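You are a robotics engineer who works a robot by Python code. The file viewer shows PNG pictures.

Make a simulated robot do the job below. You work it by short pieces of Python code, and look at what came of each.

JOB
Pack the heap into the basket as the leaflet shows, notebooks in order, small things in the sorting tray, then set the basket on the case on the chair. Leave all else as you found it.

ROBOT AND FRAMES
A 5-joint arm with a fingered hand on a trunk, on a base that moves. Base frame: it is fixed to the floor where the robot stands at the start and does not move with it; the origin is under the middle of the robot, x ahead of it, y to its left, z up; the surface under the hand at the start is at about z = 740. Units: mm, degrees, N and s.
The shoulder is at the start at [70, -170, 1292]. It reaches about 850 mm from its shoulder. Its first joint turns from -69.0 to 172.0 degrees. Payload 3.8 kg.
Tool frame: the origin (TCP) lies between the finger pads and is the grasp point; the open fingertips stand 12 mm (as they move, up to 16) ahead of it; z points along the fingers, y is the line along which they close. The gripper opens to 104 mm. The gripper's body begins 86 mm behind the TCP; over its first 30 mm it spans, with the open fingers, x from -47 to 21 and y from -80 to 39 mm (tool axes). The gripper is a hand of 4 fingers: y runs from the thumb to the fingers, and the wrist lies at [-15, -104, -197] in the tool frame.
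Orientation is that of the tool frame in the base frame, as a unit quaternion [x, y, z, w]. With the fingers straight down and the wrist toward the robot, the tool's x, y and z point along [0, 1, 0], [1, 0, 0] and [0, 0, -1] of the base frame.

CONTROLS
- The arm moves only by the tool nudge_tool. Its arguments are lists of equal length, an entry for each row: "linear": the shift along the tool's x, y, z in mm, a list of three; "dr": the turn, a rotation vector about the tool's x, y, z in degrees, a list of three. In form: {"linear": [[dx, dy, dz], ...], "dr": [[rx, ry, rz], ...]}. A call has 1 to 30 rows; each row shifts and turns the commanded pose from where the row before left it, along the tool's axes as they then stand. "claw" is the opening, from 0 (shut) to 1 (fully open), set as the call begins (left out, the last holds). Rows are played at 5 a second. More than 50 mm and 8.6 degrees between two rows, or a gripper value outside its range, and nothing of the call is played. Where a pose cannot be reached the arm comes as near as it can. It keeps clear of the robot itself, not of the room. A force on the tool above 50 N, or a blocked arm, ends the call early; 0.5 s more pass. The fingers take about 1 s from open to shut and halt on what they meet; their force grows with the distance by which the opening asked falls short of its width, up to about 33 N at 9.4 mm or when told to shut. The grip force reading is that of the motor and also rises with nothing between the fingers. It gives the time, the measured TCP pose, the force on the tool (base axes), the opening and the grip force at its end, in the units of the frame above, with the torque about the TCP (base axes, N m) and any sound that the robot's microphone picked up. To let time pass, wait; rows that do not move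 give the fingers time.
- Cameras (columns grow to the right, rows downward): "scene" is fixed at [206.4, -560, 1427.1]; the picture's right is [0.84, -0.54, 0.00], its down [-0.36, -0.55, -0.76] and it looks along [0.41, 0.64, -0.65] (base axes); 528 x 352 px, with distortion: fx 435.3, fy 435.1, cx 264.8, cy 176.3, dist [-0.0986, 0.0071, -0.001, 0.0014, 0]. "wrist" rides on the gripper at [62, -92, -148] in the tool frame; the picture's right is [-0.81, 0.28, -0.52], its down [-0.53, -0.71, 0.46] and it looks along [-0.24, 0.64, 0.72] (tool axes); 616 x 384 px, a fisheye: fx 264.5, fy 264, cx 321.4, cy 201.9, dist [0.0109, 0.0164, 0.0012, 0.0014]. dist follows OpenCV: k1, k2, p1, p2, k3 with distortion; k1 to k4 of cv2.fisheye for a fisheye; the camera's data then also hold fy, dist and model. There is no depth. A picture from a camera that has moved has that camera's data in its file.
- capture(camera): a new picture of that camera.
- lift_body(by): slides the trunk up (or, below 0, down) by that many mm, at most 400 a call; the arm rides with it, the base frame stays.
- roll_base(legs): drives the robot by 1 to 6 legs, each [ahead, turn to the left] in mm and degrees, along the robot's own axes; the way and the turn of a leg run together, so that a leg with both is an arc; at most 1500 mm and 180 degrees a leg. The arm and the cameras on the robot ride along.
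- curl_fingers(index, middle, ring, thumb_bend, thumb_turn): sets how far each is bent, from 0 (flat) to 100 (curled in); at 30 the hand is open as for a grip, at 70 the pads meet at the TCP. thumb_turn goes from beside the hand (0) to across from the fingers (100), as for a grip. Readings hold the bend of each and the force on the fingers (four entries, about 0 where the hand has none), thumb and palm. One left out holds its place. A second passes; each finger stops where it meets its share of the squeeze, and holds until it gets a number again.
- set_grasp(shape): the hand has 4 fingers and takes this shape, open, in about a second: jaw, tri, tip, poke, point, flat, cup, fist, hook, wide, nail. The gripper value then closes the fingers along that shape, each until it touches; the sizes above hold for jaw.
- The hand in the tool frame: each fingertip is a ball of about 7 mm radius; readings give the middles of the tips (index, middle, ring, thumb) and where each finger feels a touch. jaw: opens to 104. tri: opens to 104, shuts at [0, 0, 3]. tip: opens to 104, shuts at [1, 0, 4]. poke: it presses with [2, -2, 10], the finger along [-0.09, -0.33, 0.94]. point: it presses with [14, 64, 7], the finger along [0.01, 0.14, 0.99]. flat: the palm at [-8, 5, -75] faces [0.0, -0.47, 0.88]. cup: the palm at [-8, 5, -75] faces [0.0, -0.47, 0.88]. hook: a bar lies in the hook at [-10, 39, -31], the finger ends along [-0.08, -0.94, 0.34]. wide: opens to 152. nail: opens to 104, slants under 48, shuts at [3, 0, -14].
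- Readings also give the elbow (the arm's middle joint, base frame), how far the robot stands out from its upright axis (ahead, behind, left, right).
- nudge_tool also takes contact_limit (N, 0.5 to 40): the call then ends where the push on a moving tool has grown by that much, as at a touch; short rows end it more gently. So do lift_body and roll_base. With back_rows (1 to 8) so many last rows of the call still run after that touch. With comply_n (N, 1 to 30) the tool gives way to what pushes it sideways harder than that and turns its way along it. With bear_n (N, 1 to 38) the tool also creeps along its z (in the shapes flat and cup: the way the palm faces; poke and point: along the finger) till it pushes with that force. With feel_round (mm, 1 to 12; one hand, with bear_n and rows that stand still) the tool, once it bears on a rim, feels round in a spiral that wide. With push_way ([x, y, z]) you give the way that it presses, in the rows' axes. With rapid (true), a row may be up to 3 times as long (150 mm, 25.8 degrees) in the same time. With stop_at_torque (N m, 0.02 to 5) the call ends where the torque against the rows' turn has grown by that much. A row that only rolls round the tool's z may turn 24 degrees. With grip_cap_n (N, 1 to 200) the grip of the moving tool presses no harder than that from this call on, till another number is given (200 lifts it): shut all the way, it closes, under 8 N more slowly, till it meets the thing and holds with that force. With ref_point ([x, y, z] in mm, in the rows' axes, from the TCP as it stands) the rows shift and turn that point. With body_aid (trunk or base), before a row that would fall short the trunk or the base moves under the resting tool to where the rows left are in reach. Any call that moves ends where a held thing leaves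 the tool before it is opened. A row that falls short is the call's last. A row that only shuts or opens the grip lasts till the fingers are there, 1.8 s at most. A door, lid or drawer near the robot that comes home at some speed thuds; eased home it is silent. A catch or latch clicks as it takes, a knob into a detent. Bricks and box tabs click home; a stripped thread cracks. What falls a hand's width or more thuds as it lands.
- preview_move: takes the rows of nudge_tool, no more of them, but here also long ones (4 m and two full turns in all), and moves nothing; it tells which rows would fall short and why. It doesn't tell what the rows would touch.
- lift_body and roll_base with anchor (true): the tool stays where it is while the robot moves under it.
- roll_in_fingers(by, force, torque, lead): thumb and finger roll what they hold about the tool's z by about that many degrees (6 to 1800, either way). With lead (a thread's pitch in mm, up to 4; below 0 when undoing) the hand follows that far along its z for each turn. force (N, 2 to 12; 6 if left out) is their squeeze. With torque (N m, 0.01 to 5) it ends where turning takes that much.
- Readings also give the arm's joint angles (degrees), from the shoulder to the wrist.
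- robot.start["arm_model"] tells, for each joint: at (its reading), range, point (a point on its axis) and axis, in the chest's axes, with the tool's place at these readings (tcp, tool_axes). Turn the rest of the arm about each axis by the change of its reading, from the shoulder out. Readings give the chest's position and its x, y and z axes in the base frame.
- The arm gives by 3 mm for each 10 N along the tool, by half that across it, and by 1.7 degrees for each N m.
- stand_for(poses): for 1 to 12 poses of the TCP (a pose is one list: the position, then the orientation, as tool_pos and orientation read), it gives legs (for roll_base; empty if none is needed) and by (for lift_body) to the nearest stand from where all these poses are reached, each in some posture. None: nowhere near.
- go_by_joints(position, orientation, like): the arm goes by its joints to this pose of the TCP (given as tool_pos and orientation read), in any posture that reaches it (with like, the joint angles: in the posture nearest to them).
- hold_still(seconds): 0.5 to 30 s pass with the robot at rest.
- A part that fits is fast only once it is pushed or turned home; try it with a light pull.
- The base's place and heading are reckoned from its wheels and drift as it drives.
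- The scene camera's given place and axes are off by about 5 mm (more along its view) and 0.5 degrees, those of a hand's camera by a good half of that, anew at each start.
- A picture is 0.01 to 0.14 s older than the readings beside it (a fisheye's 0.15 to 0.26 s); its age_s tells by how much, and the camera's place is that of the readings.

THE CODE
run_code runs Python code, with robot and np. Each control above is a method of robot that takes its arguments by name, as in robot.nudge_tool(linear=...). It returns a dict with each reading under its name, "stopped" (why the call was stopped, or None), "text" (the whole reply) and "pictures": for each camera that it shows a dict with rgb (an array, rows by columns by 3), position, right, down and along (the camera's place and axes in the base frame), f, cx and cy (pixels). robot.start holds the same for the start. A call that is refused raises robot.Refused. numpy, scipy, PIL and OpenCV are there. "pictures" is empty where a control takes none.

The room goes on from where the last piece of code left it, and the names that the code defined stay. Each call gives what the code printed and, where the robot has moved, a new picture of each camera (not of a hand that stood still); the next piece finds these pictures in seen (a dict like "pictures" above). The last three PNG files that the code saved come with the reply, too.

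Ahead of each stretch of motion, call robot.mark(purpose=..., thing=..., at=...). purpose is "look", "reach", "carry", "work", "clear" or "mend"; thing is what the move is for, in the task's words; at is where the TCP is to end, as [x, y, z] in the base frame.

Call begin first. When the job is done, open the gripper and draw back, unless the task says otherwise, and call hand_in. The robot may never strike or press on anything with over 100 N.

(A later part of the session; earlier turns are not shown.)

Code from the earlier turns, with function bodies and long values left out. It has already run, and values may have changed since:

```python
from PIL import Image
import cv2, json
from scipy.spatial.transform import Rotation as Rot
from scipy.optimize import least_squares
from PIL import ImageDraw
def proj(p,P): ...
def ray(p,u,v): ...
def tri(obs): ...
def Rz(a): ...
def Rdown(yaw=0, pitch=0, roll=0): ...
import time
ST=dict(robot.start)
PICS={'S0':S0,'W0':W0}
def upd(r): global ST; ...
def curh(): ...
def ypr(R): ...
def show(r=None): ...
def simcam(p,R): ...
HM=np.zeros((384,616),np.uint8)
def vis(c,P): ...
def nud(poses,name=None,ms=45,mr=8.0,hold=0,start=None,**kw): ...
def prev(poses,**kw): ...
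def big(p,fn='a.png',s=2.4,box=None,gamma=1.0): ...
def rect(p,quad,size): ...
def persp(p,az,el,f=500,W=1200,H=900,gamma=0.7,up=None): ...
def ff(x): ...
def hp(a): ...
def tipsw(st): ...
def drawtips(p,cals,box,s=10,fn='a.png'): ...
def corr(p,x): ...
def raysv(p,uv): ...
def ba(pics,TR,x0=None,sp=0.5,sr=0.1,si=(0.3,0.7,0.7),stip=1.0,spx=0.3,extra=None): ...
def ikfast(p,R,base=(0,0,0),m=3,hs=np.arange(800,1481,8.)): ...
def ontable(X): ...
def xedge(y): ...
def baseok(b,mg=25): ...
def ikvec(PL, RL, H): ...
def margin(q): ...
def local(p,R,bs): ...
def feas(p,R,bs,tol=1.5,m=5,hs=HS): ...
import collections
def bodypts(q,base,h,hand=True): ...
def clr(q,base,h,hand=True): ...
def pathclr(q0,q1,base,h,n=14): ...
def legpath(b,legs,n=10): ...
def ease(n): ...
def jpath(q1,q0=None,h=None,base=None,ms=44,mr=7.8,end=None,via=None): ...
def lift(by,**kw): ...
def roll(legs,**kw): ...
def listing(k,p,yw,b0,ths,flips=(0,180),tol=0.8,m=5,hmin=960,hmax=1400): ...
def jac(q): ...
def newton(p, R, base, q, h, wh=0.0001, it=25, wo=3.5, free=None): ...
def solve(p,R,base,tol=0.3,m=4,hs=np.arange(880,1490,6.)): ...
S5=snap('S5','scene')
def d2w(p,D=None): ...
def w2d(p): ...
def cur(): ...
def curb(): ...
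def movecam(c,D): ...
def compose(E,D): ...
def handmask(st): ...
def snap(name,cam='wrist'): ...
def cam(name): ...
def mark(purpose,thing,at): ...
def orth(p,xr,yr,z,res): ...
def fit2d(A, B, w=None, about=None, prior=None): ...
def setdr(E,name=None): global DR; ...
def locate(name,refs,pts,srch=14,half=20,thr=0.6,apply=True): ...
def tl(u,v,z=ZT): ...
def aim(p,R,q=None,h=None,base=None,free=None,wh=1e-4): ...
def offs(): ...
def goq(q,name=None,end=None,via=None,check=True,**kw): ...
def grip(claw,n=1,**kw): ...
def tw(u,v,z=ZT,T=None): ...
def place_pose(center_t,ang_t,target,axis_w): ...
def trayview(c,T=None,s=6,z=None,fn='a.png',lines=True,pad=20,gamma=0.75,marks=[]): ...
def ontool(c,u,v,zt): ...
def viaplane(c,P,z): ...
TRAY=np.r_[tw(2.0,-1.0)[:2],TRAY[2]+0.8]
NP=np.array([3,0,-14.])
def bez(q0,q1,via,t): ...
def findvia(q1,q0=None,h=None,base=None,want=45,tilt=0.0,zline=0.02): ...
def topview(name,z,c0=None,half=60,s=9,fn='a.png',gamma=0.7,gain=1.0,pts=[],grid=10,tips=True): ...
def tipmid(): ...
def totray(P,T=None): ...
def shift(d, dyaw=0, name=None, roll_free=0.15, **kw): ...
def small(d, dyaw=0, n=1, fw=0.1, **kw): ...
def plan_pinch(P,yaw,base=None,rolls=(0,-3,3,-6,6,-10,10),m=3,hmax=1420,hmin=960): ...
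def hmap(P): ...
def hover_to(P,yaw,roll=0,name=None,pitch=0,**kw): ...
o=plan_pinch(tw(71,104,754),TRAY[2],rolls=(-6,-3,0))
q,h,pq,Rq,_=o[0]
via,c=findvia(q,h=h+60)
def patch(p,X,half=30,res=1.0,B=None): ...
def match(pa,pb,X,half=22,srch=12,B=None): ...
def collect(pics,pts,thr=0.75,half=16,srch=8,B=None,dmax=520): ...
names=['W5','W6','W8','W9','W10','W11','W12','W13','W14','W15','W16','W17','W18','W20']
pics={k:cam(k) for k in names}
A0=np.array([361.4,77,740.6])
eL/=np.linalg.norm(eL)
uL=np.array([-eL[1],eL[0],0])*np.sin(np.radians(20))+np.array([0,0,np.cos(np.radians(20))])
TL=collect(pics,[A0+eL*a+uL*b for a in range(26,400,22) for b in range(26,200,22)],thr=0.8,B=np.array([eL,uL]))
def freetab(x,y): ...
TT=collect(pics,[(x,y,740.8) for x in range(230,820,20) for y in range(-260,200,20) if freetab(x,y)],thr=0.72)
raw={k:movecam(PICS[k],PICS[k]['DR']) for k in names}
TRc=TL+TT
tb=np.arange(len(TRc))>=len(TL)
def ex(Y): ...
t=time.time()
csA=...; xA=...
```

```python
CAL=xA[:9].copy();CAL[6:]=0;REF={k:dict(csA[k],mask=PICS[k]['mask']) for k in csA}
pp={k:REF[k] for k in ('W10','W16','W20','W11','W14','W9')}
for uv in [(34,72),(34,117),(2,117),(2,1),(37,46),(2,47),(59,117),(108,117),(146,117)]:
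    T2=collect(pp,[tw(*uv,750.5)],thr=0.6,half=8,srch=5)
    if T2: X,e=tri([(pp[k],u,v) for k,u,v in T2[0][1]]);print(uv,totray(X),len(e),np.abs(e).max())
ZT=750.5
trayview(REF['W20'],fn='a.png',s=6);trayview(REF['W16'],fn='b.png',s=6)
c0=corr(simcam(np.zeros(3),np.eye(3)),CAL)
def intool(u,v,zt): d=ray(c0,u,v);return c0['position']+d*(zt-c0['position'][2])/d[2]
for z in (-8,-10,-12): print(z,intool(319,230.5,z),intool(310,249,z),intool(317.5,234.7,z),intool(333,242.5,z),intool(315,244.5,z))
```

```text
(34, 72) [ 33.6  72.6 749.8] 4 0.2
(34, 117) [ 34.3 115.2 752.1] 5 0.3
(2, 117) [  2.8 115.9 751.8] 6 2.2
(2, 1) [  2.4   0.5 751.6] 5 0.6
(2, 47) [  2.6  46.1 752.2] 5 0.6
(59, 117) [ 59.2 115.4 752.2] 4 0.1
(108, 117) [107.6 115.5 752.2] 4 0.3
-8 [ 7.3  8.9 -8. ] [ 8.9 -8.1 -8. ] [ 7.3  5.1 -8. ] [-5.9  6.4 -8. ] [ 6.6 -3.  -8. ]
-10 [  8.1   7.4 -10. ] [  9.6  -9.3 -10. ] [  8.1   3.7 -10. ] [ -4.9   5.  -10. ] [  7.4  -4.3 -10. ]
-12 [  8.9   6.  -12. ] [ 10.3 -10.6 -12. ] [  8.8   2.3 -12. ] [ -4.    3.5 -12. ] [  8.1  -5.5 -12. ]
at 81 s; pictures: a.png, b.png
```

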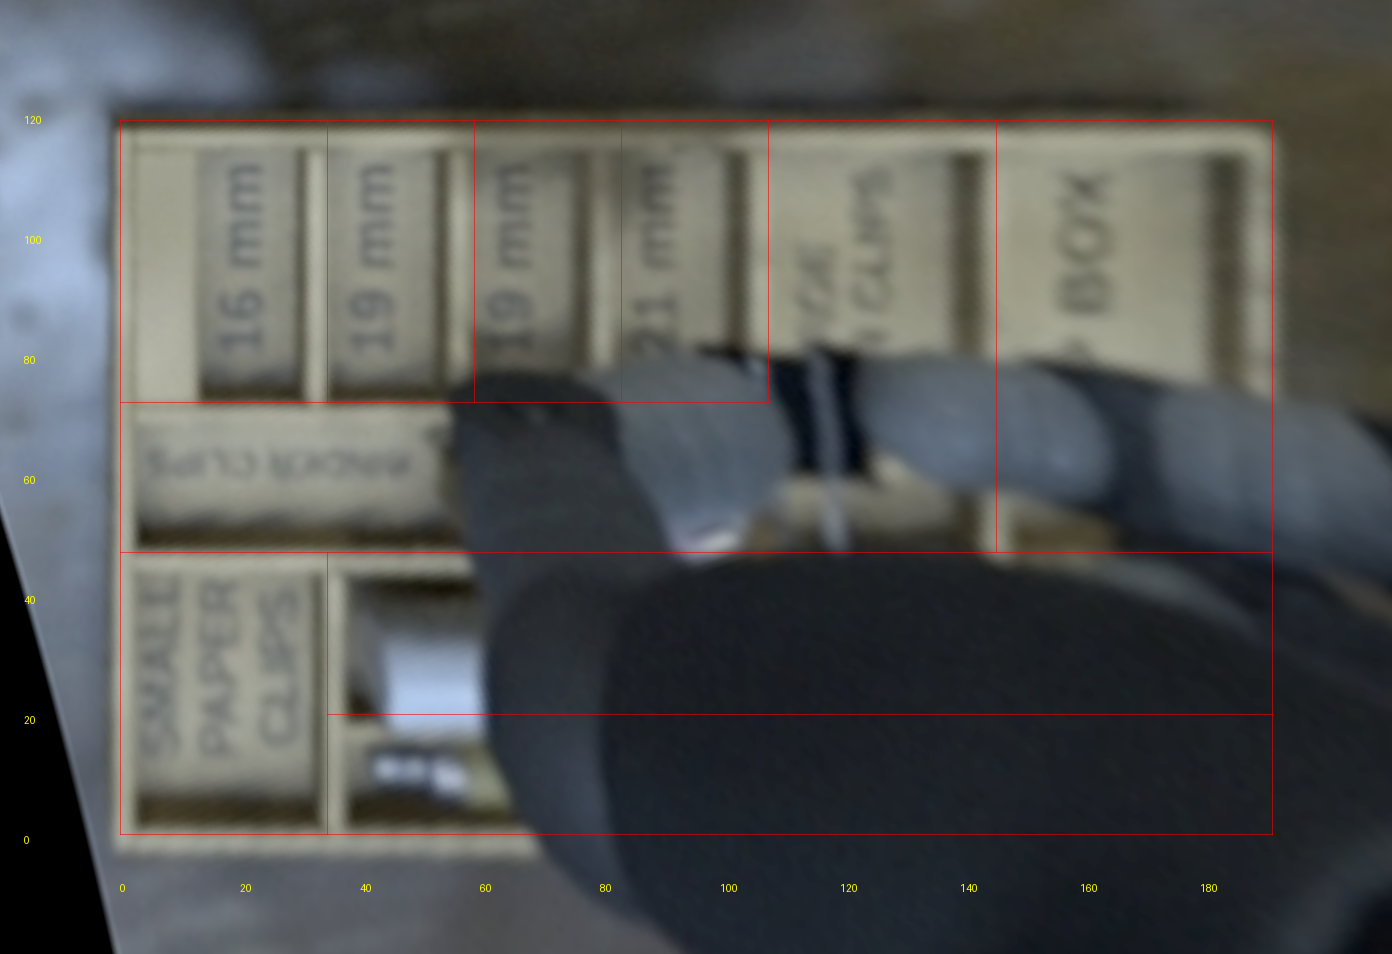

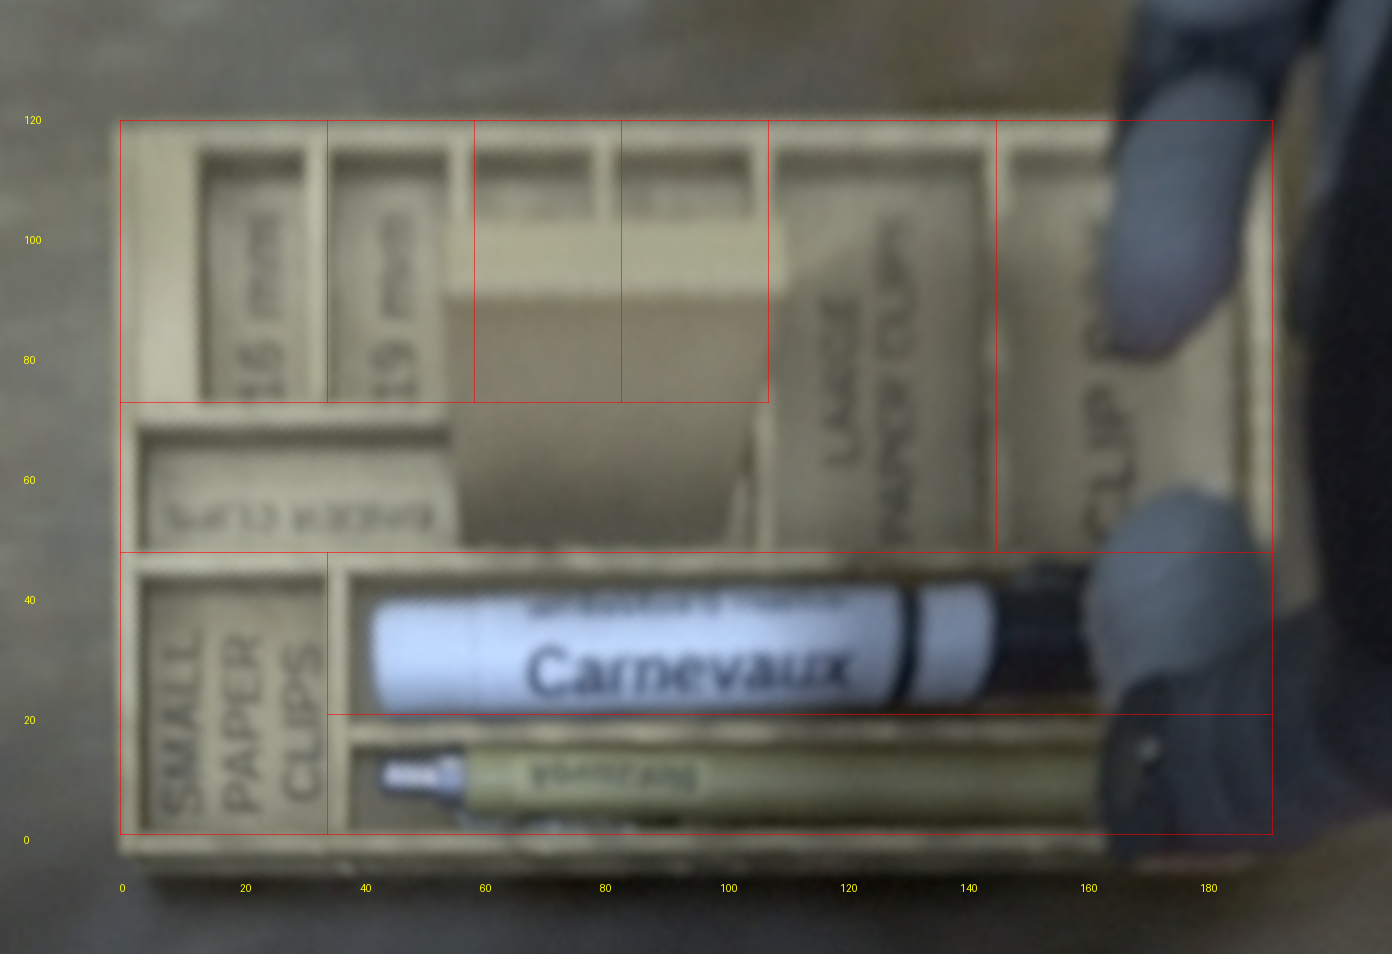

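```python
ZT=751
SEG=[((0.7,-1.3),(189.5,-1.3)),((0.7,116.5),(189.5,116.5)),((189.5,-1.3),(189.5,116.5)),((0.7,-1.3),(0.7,116.5)),((0.7,45.3),(189.5,45.3)),((36,-1.3),(36,45.3)),((36,16.7),(189.5,16.7)),((145.3,45.3),(145.3,116.5)),((106.2,45.3),(106.2,116.5)),((0.7,70),(106.2,70)),((80.5,70),(80.5,116.5)),((56.5,70),(56.5,116.5)),((32.5,70),(32.5,116.5))]
def pnp(c,obs,sp=(30,30,1.0),sr=(0.12,0.12,3)):
    X=np.array([o[0] for o in obs]);U=np.array([o[1] for o in obs]);c0=c['position']
    def mk(x):
        B=Rot.from_rotvec(np.radians(x[3:])).as_matrix();d=dict(c);d.update(position=c0+x[:3],right=B@c['right'],down=B@c['down'],along=B@c['along']);return d
    def f(x):
        r=(proj(mk(x),X)-U)/0.4;r=r/(1+(r**2).sum(1,keepdims=True))**.35
        return np.r_[r.ravel(),x[:3]/sp,x[3:]/sr]
    x=least_squares(f,np.zeros(6)).x;e=np.linalg.norm(proj(mk(x),X)-U,axis=1);return x,e,mk(x)
def locate(name,groups,srch=7,thr=0.65,apply=True,**kw):
    # groups: (reference cameras, points, half size)
    c=cam(name);obs=[]
    for refs,pts,half in groups:
        for X in pts:
            for r in refs:
                m=match(r,c,np.array(X,float),half=half,srch=srch)
                if m and m[0]>thr: obs.append((X,proj(c,m[1])))
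    if len(obs)<5: print('too few',len(obs));return None
    x,e,c2=pnp(c,obs,**kw);print('located: n',len(obs),'inliers',(e<1).sum(),'med',round(np.median(e),2),'fix',np.round(x,2).tolist())
    if apply:
        p=d2w(PICS[name]['st']['tool_pos'],PICS[name]['DR']);p2=c2['position']+Rot.from_rotvec(np.radians(x[3:])).as_matrix()@(p-c['position'])
        t=p2-Rz(x[5])@p;setdr(np.array([t[0],t[1],x[5]]),name);PICS[name]['dz']=t[2];c2['mask']=PICS[name]['mask'];LOC[name]=c2
    return c2
LOC={}
def traygroups(refs):
    rim=[tw(u,v) for u in (0.7,32.5,56.5,80.5,106.2,145.3,189.5) for v in (116.5,)]+[tw(*a) for a in [(0.7,70),(32.5,70),(0.7,45.3),(36,45.3),(0.7,-1.3),(36,-1.3),(189.5,-1.3),(189.5,45.3),(145.3,45.3),(12,116.5),(12,70)]]
    return [(refs,rim,8)]
def tablegroups(refs,c,r=170):
    return [(refs,[(x,y,740.8) for x in range(230,820,25) for y in range(-260,200,25) if freetab(x,y) and np.hypot(x-c[0],y-c[1])<r],14)]
c2=locate('W20',traygroups([REF['W20']])+tablegroups([REF['W20'],REF['W16']],tipmid()))
CLIP=np.array([3,-0.6,-10.]);p_,R_=cur();print(totray(p_+R_@CLIP),totray(tipmid()))
hover_to(tw(68.5+0.6,107,758),-1.5,-6)
lift(763-tipmid()[2])
time.sleep(0.3);snap('W21');c2=locate('W21',traygroups([REF['W20']])+tablegroups([REF['W20'],REF['W16']],tipmid()))
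p_,R_=cur();print(totray(p_+R_@CLIP),ypr(R_));trayview(c2,s=6);big(PICS['W21'],'b.png',s=10,box=(260,190,380,300),gamma=0.7)
```

```text
located: n 22 inliers 20 med 0.07 fix [-1.25, -0.07, -0.57, 0.0, -0.03, 0.57]
[ 70.3 103.  808.5] [ 69.7 103.5 812.8]
aim q [-15.9  37.   77.6 -71.   97.6] h 1353.3 err 0.01 0.01 margin 44.0
tips will hover 64.4 above
t 81.5 p [496.9 -10.7 809.4] ypr [-1.7 -0.  -6.3] q [-15.9  37.   77.5 -71.2  97.7] h 1417.7 base [ -32.1 -270.9   90.6] F [0.4, 0.1, 0.7] M [0.0, -0.03, 0.04] w 11.7 gf 4.9 ff [9.9, 0.0, 0.0, 0.1, 5.3, 0.1] stop None
    ['touch: [[2.0, 8.5, -7.8], -, -, [3.5, -9.3, -8.9]]', "joints allow a turn about the tool's z of: [20.0, -10.0]"]
t 82.7 p [497.   -9.3 750.4] ypr [-1.5  0.1 -6. ] q [-16.   37.1  78.  -71.4  97.6] h 1358.9 base [ -33.9 -271.    90.6] F [-0.1, 0.3, 0.8] M [-0.02, 0.0, -0.01] w 11.8 gf 5.3 ff [16.0, 0.1, 0.1, 0.0, 6.8, 0.0] stop None
    ['touch: [[4.7, 9.2, -8.0], -, -, [2.7, -9.2, -8.9]]']
located: n 13 inliers 6 med 1.31 fix [0.76, -0.29, -0.49, 0.03, 0.01, -0.29]
[ 68.3 106.3 760. ] [-1.8  0.1 -6. ]
at 83 s; pictures: scene, wrist, a.png, b.png
```

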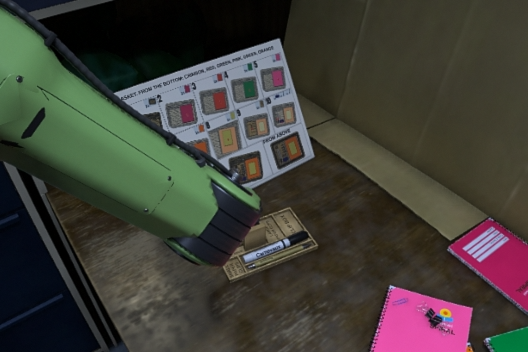

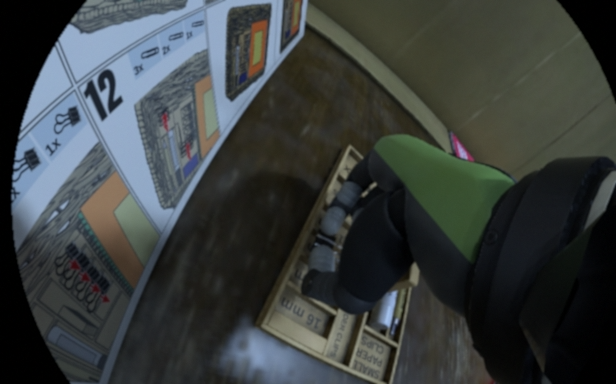

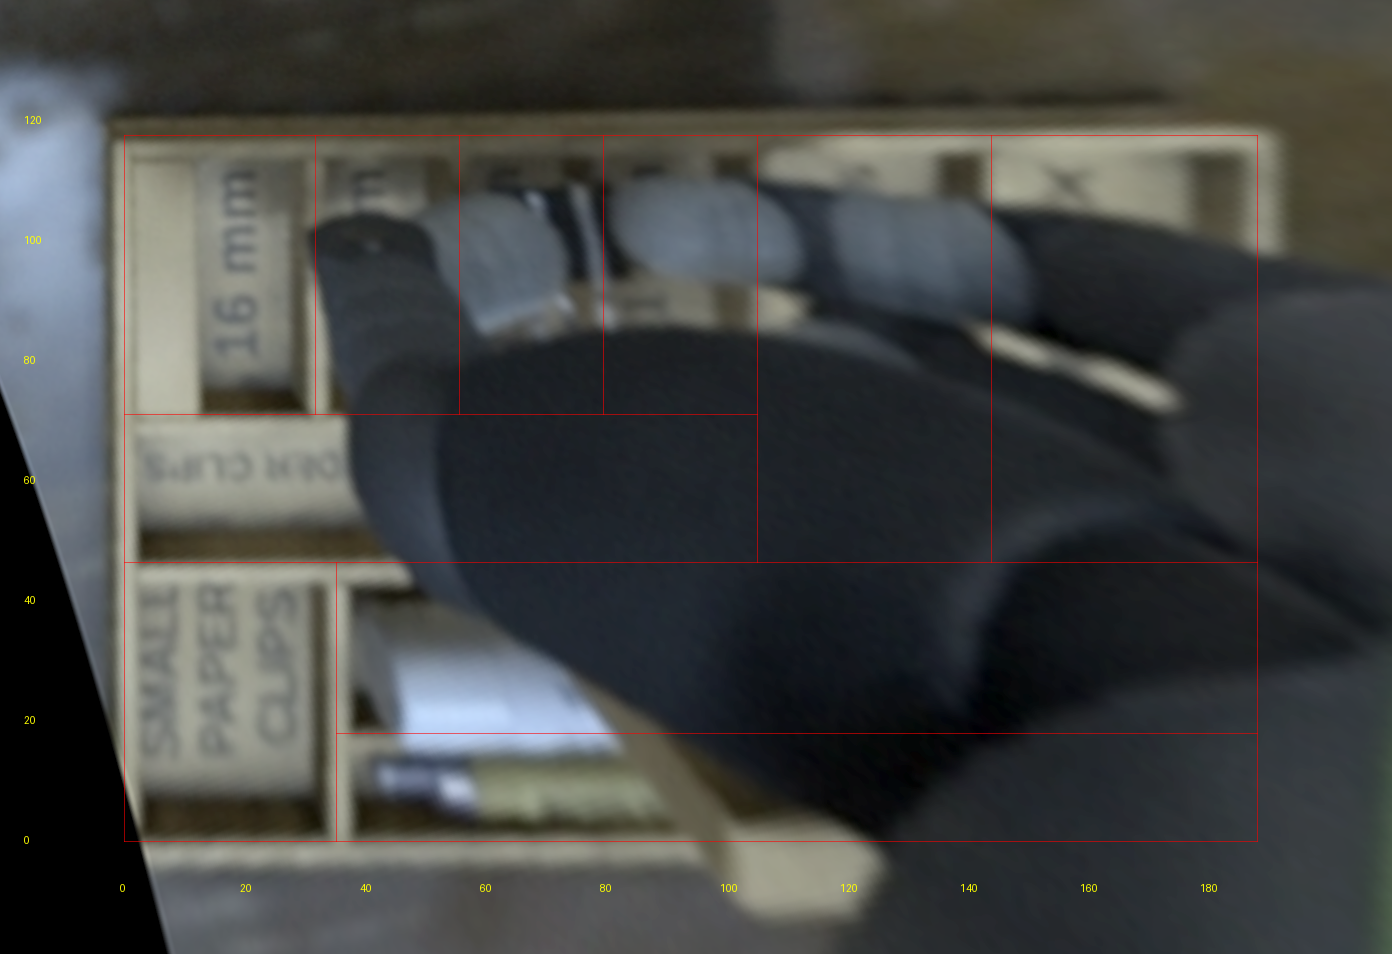

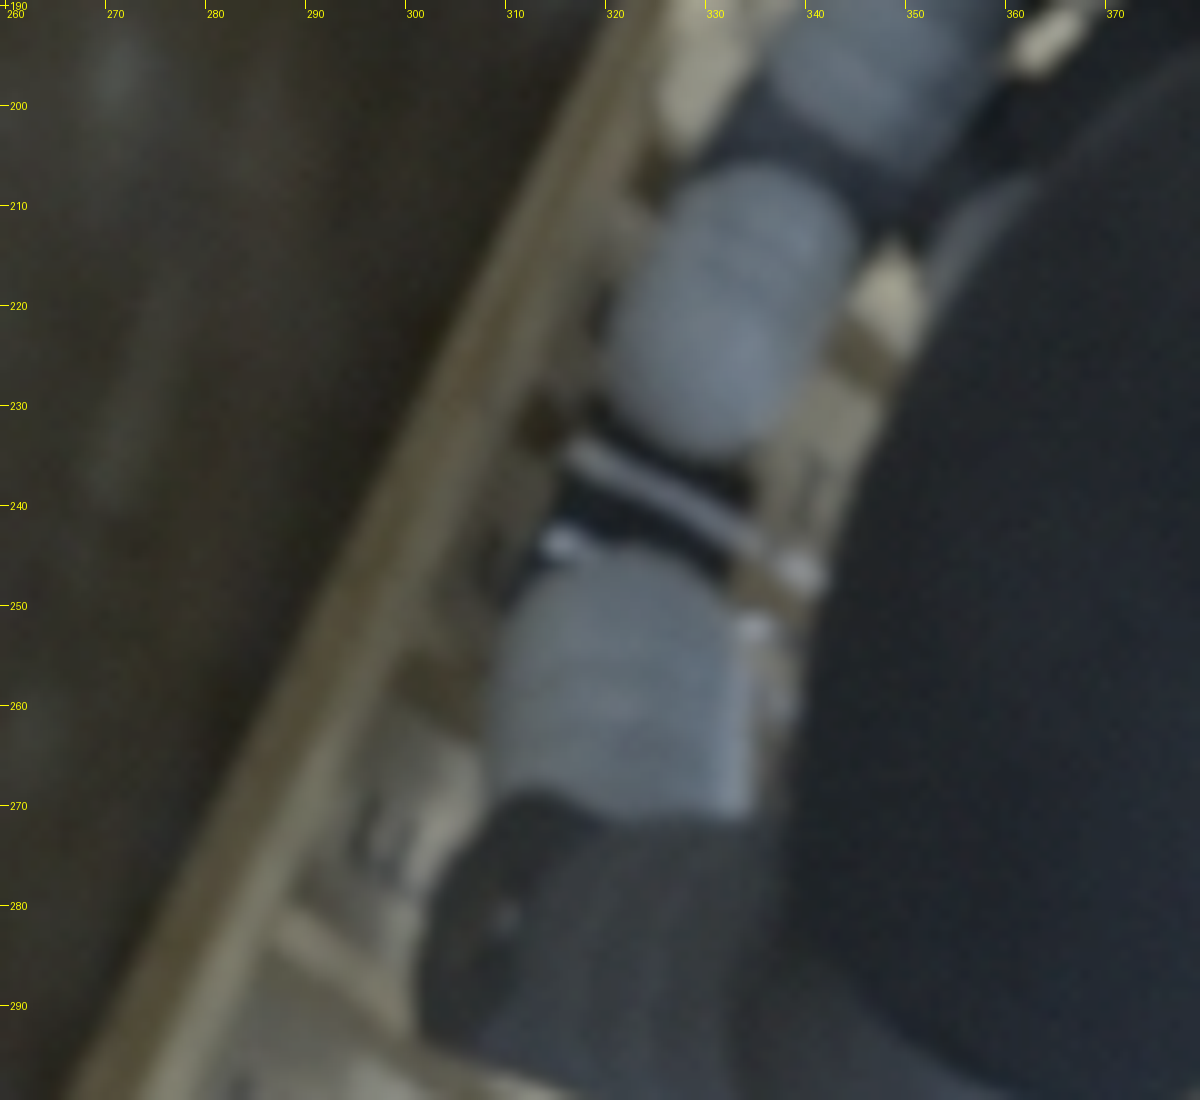

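```python
S21=snap('S21','scene')
a=big(S5,'a.png',s=9,box=(215,200,330,290),gamma=0.7);b=big(S21,'b.png',s=9,box=(215,200,330,290),gamma=0.7)
for box in [(296,228,324,256),(222,268,246,288),(280,202,304,222)]:
    A=S5['rgb'][box[1]:box[3],box[0]:box[2]].mean(2).astype(np.float32);B=S21['rgb'][box[1]:box[3],box[0]:box[2]].mean(2).astype(np.float32)
    w=np.eye(2,3,dtype=np.float32)
    try: cc,w=cv2.findTransformECC(A,B,w,cv2.MOTION_TRANSLATION,(3,50,1e-5),None,1);print(box,round(cc,2),np.round(w[:,2],2).tolist())
    except Exception as e_: print('fail')
print(S5['position'],S21['position'])
```

```text
(296, 228, 324, 256) 0.53 [0.12999999523162842, 0.5299999713897705]
(222, 268, 246, 288) 0.99 [-0.03999999910593033, -0.0]
(280, 202, 304, 222) 0.93 [-0.20999999344348907, -0.23999999463558197]
[ 206.4 -560.1 1427.1] [ 206.4 -560.1 1427.1]
at 83 s; pictures: a.png, b.png
```

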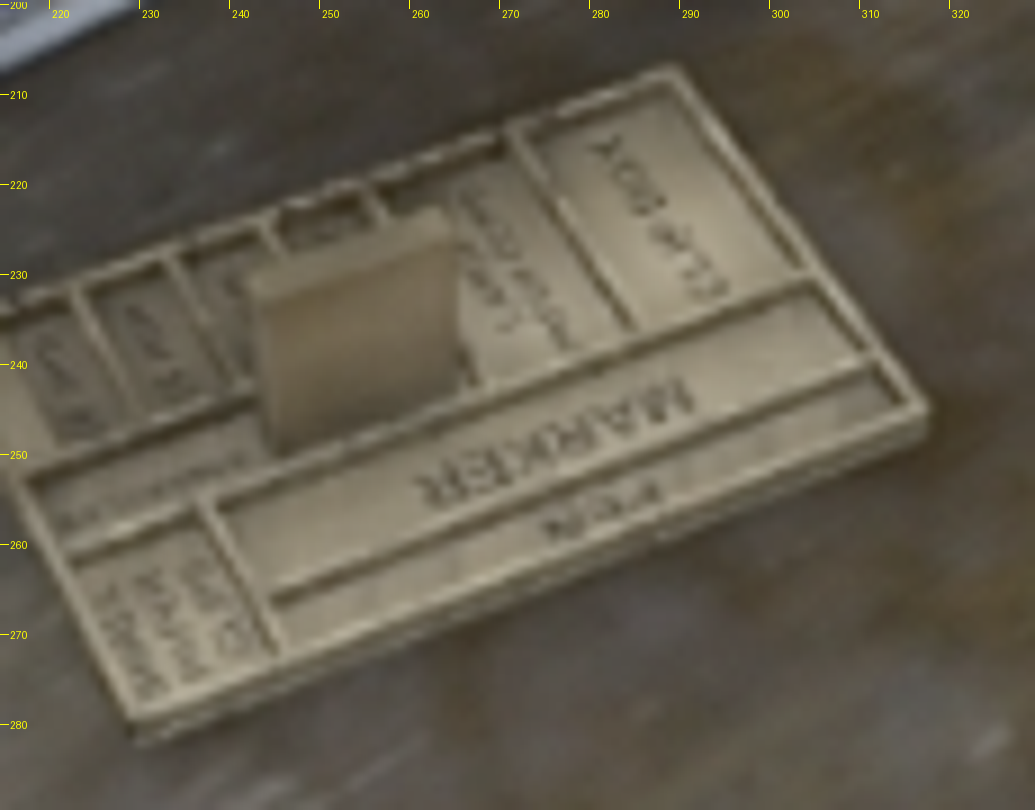

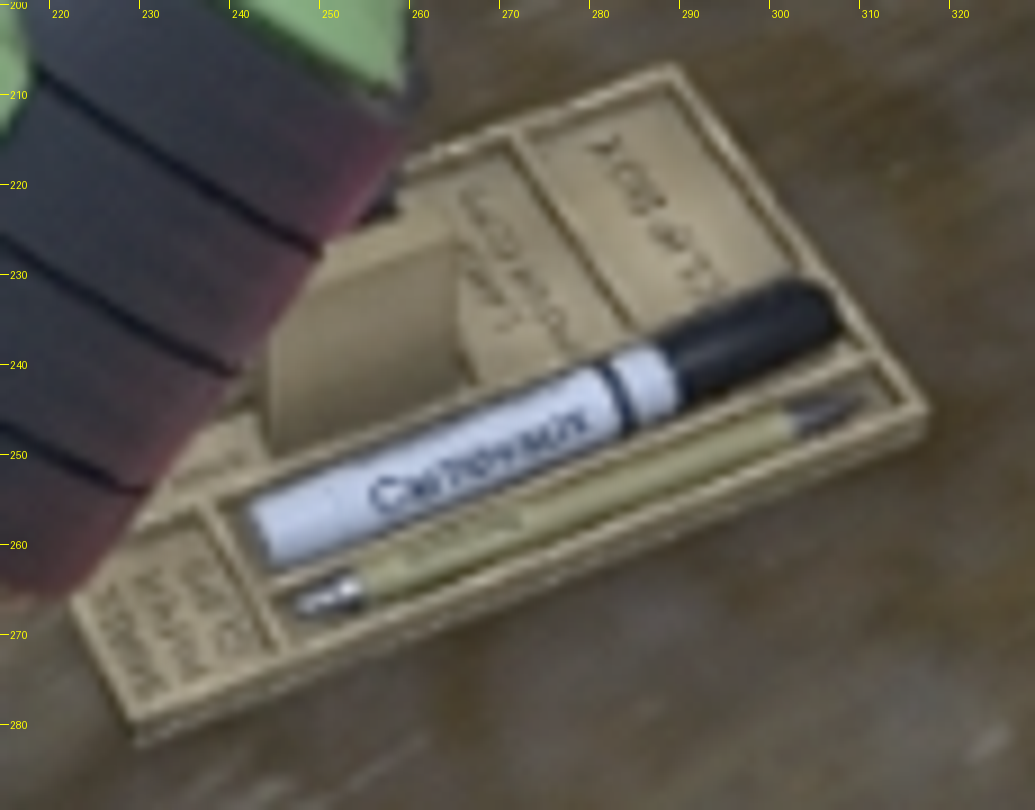

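```python
r=lift(-8,contact_limit=2)
time.sleep(0.3);snap('W22');c2=locate('W22',traygroups([REF['W20']]),thr=0.5,sp=(30,30,1.5))
p_,R_=cur();print(totray(p_+R_@CLIP),ypr(R_))
def trayzoom(c,u0,v0,half=35,s=14,z=None,fn='a.png',gamma=0.6):
    z=ZT if z is None else z
    u=np.arange(u0-half,u0+half,1/s);v=np.arange(v0+half,v0-half,-1/s)
    P=np.stack(np.broadcast_arrays(u[None,:],v[:,None],np.full((1,1),float(z))),-1)@Rz(TRAY[2]).T+[TRAY[0],TRAY[1],0]
    uv=proj(c,P).astype(np.float32);o=cv2.remap(c['rgb'],uv[...,0],uv[...,1],cv2.INTER_CUBIC);im=Image.fromarray((255*(o/255.)**gamma).astype(np.uint8));d=ImageDraw.Draw(im,'RGBA')
    f=lambda a:((a[0]-u0+half)*s,(v0+half-a[1])*s)
    for a,b in SEG: d.line([f(a),f(b)],fill=(255,0,0,130))
    for a in range(int(u0-half)//10*10+10,int(u0+half),10): x=f((a,0))[0];d.line([(x,0),(x,10)],fill='yellow');d.text((x+2,10),str(a),fill='yellow')
    for a in range(int(v0-half)//10*10+10,int(v0+half),10): y=f((0,a))[1];d.line([(0,y),(10,y)],fill='yellow');d.text((12,y-5),str(a),fill='yellow')
    im.save(fn)
c2=c2 or cam('W22');trayzoom(c2,68,100,half=42,s=13);trayview(c2,fn='b.png')
```

```text
t 83.7 p [496.9  -8.8 747.5] ypr [-1.9  0.  -6.2] q [-15.7  37.   77.7 -71.4  97.4] h 1356.2 base [ -32.5 -268.9   90.3] F [-0.5, 0.5, 1.2] M [0.0, 0.02, 0.01] w 11.4 gf 5.2 ff [10.0, 0.0, 0.1, 0.0, 5.3, 0.1] stop the force on the tool changed by as much as was asked; the commanded pose is now the measured one
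    ['touch: [[4.9, 8.3, -8.4], -, -, [3.6, -11.1, -7.7]]', 'stopped: the force on the tool changed by as much as was asked; the commanded pose is now the measured one']
too few 3
[ 67.9 107.5 757.1] [-1.9  0.  -6.2]
at 84 s; pictures: scene, wrist, a.png, b.png
```

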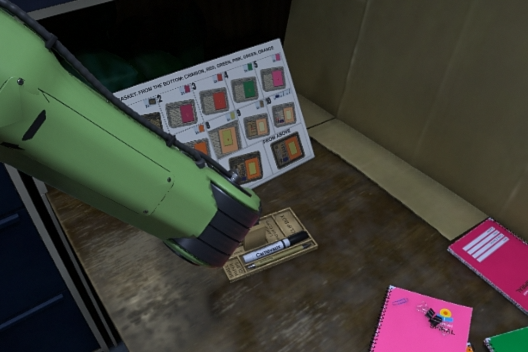

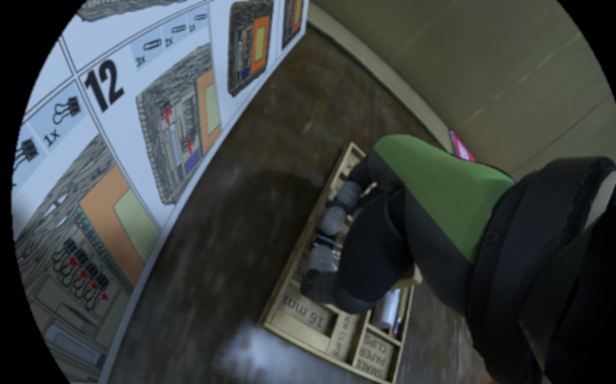

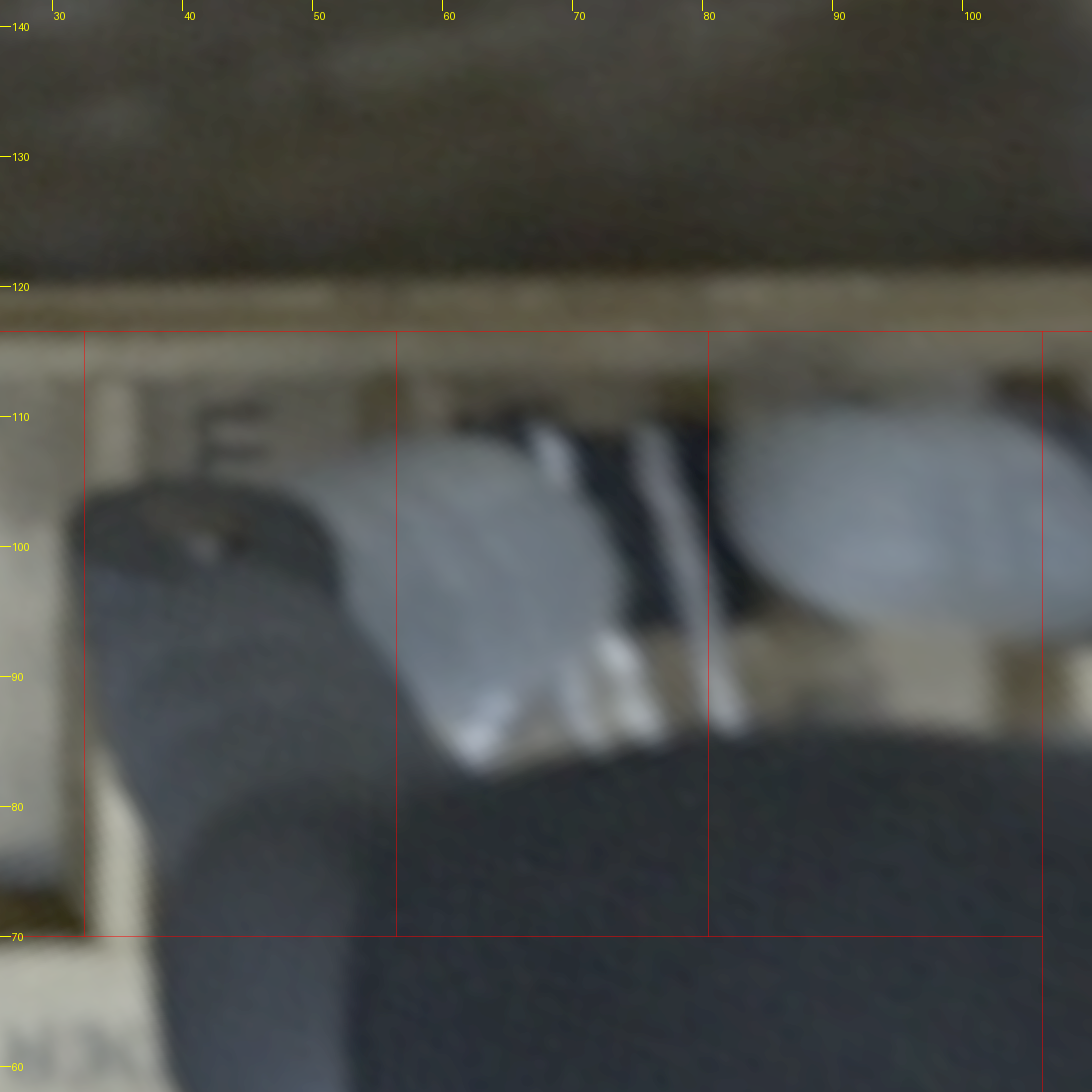

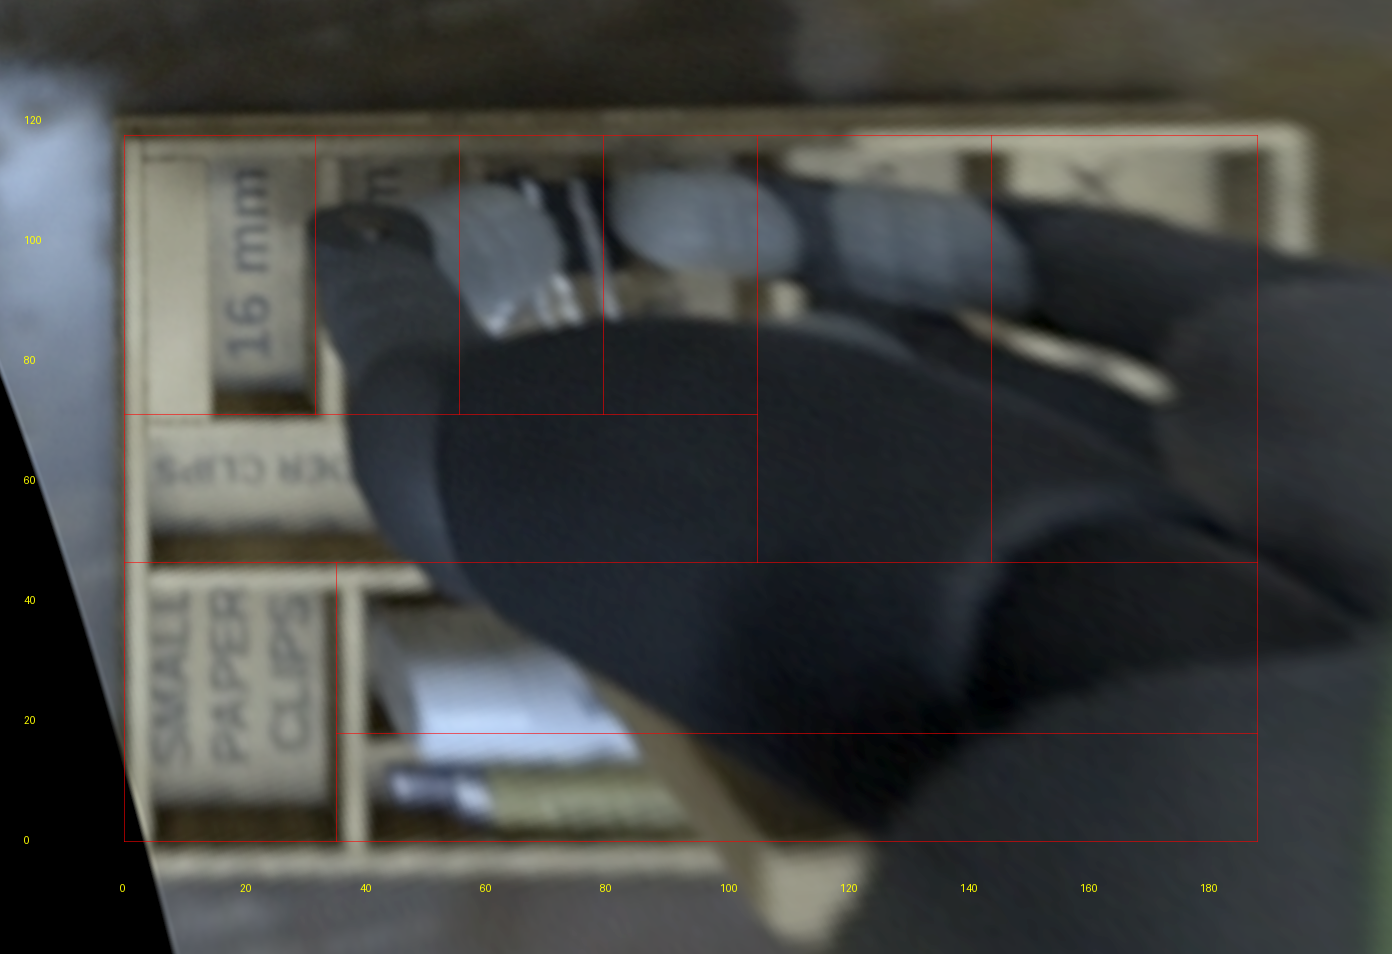

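```python
small(Rz(TRAY[2])@[0.9,1.2,0.5])
mark('clear','binder clip',cur()[0]+[0,0,60])
grip(21/104)
lift(62)
time.sleep(0.3);snap('W23');c2=locate('W23',traygroups([REF['W20']])+tablegroups([REF['W20'],REF['W16']],tipmid()));c2=c2 or cam('W23')
trayzoom(c2,68,95,half=42,s=13,gamma=0.8);big(snap('S23','scene'),'b.png',s=10,box=(200,190,330,290),gamma=0.7)
```

```text
small: lean [-0.1 -0.2  0. ] err 0.04
t 84.3 p [498.2  -9.  748.4] ypr [-1.9  0.1 -6.2] q [-15.7  37.2  77.8 -71.4  97.4] h 1356.0 base [ -32.4 -268.8   90.3] F [-0.6, -0.3, 0.5] M [-0.04, 0.04, 0.0] w 11.3 gf 5.5 ff [7.5, 0.1, 0.0, 0.0, 5.4, 0.1] stop None
    ['touch: [[4.2, 8.1, -7.4], -, -, [3.2, -11.2, -8.4]]', "joints allow a turn about the tool's z of: [30.0, -10.0]"]
t 85.6 p [498.4  -8.9 748.3] ypr [-1.8  0.  -6.1] q [-15.7  37.2  77.7 -71.3  97.4] h 1356.0 base [ -32.3 -268.7   90.3] F [-0.3, 0.0, 0.1] M [-0.02, -0.03, 0.0] w 20.5 gf 0.1 ff [0.1, 0.1, 0.0, 0.0, 0.1, 0.0] stop None
    ['mean force: [0.08, 0.18, 0.07]', "joints allow a turn about the tool's z of: [30.0, -10.0]"]
t 86.6 p [498.7  -8.2 810.7] ypr [-1.8  0.  -6.1] q [-15.5  37.1  77.4 -71.1  97.3] h 1418.9 base [ -34.1 -268.9   90.3] F [0.5, -0.4, 0.0] M [-0.03, -0.02, 0.03] w 20.4 gf 0.0 ff [0.0, 0.0, 0.0, 0.1, 0.0, 0.0] stop None
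located: n 8 inliers 2 med 4.71 fix [1.71, 6.65, -0.41, 0.01, 0.01, -1.72]
at 87 s; pictures: scene, wrist, a.png, b.png
```

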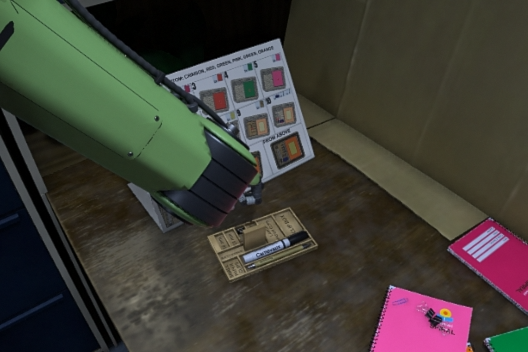

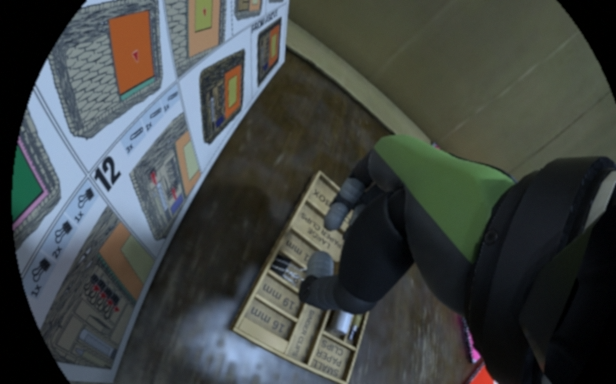

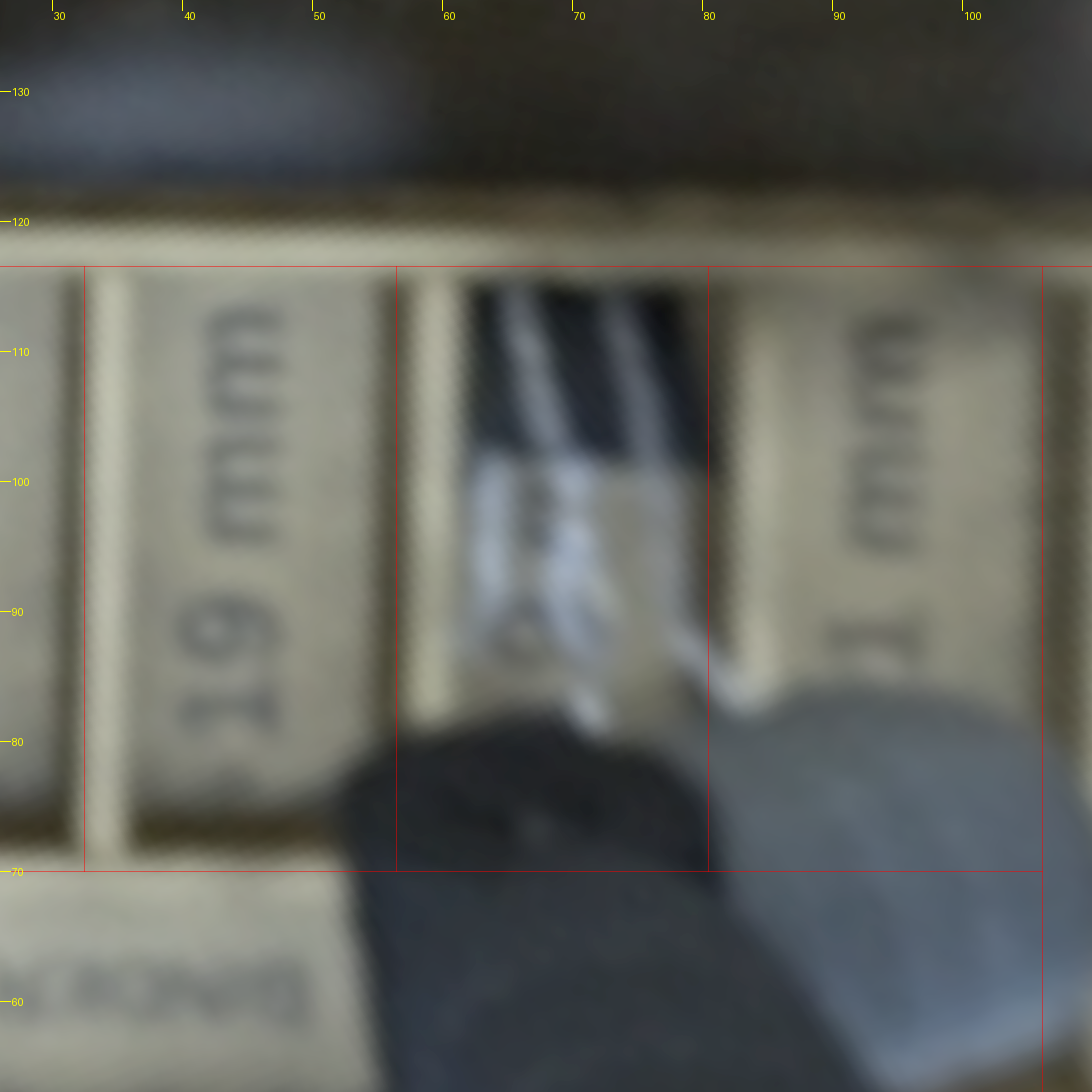

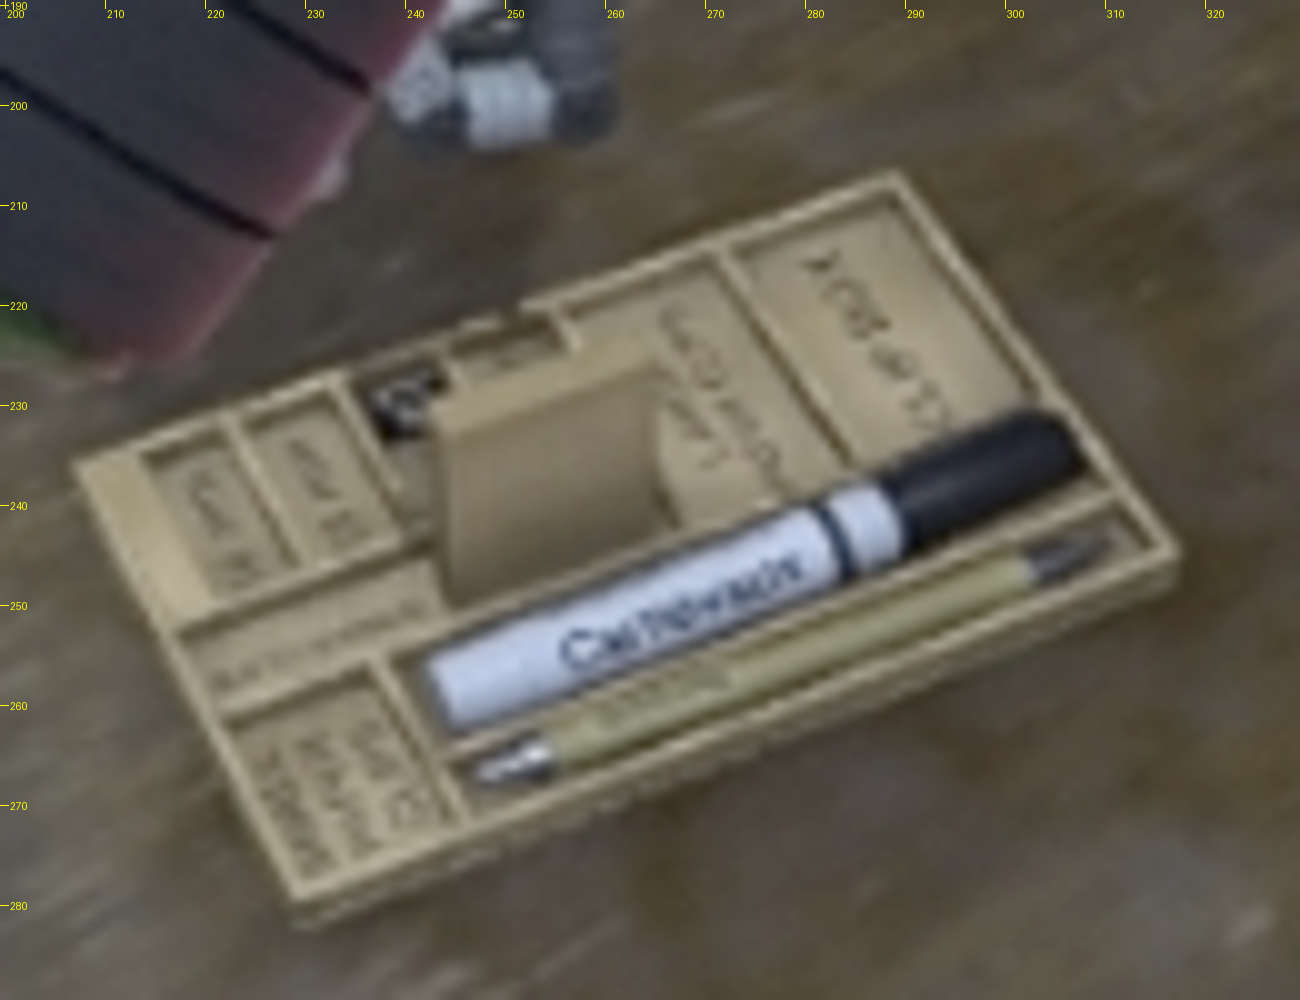

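```python
DR=PICS['W16']['DR'].copy();PICS['W23']['DR']=DR.copy()
def rest(t=0.5): return upd(robot.hold_still(seconds=t))
r=rest();show(r);snap('W24')
for n in ('W23','W24'): locate(n,traygroups([REF['W20']])+tablegroups([REF['W20'],REF['W16']],tipmid()),srch=12,apply=False,sp=(30,30,10))
print({k:np.round(xA[9+6*i:12+6*i]@np.array([raw[k]['right'],raw[k]['down'],raw[k]['along']]),1).tolist() for i,k in enumerate(names)})
```

```text
t 87.1 p [498.5  -9.1 809.7] ypr [-2.1  0.  -6.1] q [-15.6  37.1  77.6 -71.3  97.4] h 1418.5 base [ -34.6 -266.    90. ] F [-1.0, 0.4, 0.8] M [-0.01, 0.01, -0.01] w 20.4 gf 0.0 ff [0.0, 0.0, 0.0, 0.1, 0.1, 0.1] stop None
    ['mean force: [0.27, -0.09, 0.52]']
located: n 15 inliers 11 med 0.27 fix [0.92, 0.0, -10.97, -0.0, -0.02, -0.52]
located: n 13 inliers 12 med 0.15 fix [0.92, 0.96, -1.12, -0.04, 0.03, -0.35]
{'W5': [0.5, 0.4, -0.6], 'W6': [-0.3, -0.6, 0.6], 'W8': [0.0, -0.5, -1.2], 'W9': [-0.0, -0.6, -0.5], 'W10': [-0.7, -0.5, 0.6], 'W11': [0.5, -0.3, -0.3], 'W12': [0.5, 1.1, 0.1], 'W13': [0.6, 0.2, -0.8], 'W14': [0.9, 0.5, -0.8], 'W15': [1.0, -0.4, 1.7], 'W16': [-0.9, 0.0, 1.6], 'W17': [-0.2, 0.3, 0.9], 'W18': [-0.3, 0.5, -0.2], 'W20': [-1.7, 0.0, -1.0]}
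at 87 s; pictures: scene, wrist
```

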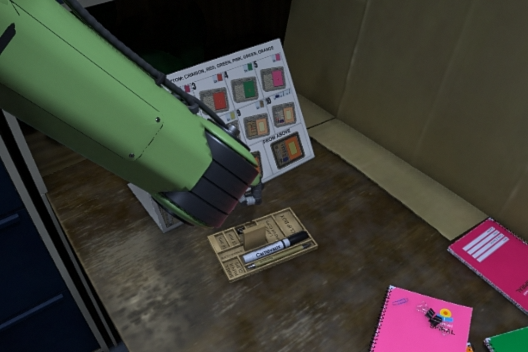

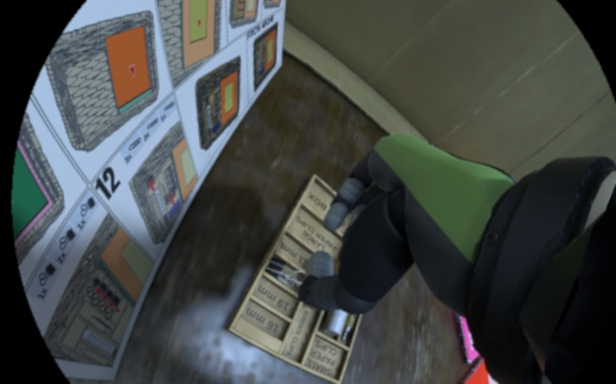

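```python
def look(name):
    rest();return snap(name)
def xedge(y): return 190-0.062*y
clips=dict(B1=((663,-372,764),10,6),B2=((657,-390,764),10,6),p1=((638,-323,760),74,12),P1=((643,-492,757),106,12),P2=((597,-547,757),-28,12),p2=((575,-535,757),46,12),P3=((600,-607,756),19,12),B3=((585,-640,756),-10,6),p3=((655,-635,765),95,12))
tgt=dict(s1=(tw(22,107,758),-6,0),s2=(tw(44.5,107,758),-6,0),s4=(tw(93.4,107,758),-6,0),big=(tw(126,82,756),-6,20),sml=(tw(18,22,756),-6,0),sml2=(tw(18,22,756),60,30))
BS=np.array([b for b in [(x,y,t) for x in range(-60,221,20) for y in range(-800,-59,20) for t in range(-10,111,5)] if baseok(np.array(b,float))]);print(len(BS))
HS2=np.arange(960,1420,16.)
def feasany(P,yaw,dy,bs,rolls=(-7,0,7),flips=(0,180)):
    o=np.zeros(len(bs),bool)
    for f in flips:
        for d in ({0} if dy==0 else (-dy,0,dy)):
            for ro in rolls:
                i=np.nonzero(~o)[0];R=Rdown(yaw+f+d,0,ro);o[i]=feas(np.array(P)-R@NP,R,bs[i],tol=1.8,m=4,hs=HS2)[0].any((0,2))
    return o
t=time.time();FT={k:feasany(*v,BS) for k,v in tgt.items()};print(time.time()-t)
```

```text
9404
37.28345465660095
at 87 s; pictures: none, as the robot has not moved
```

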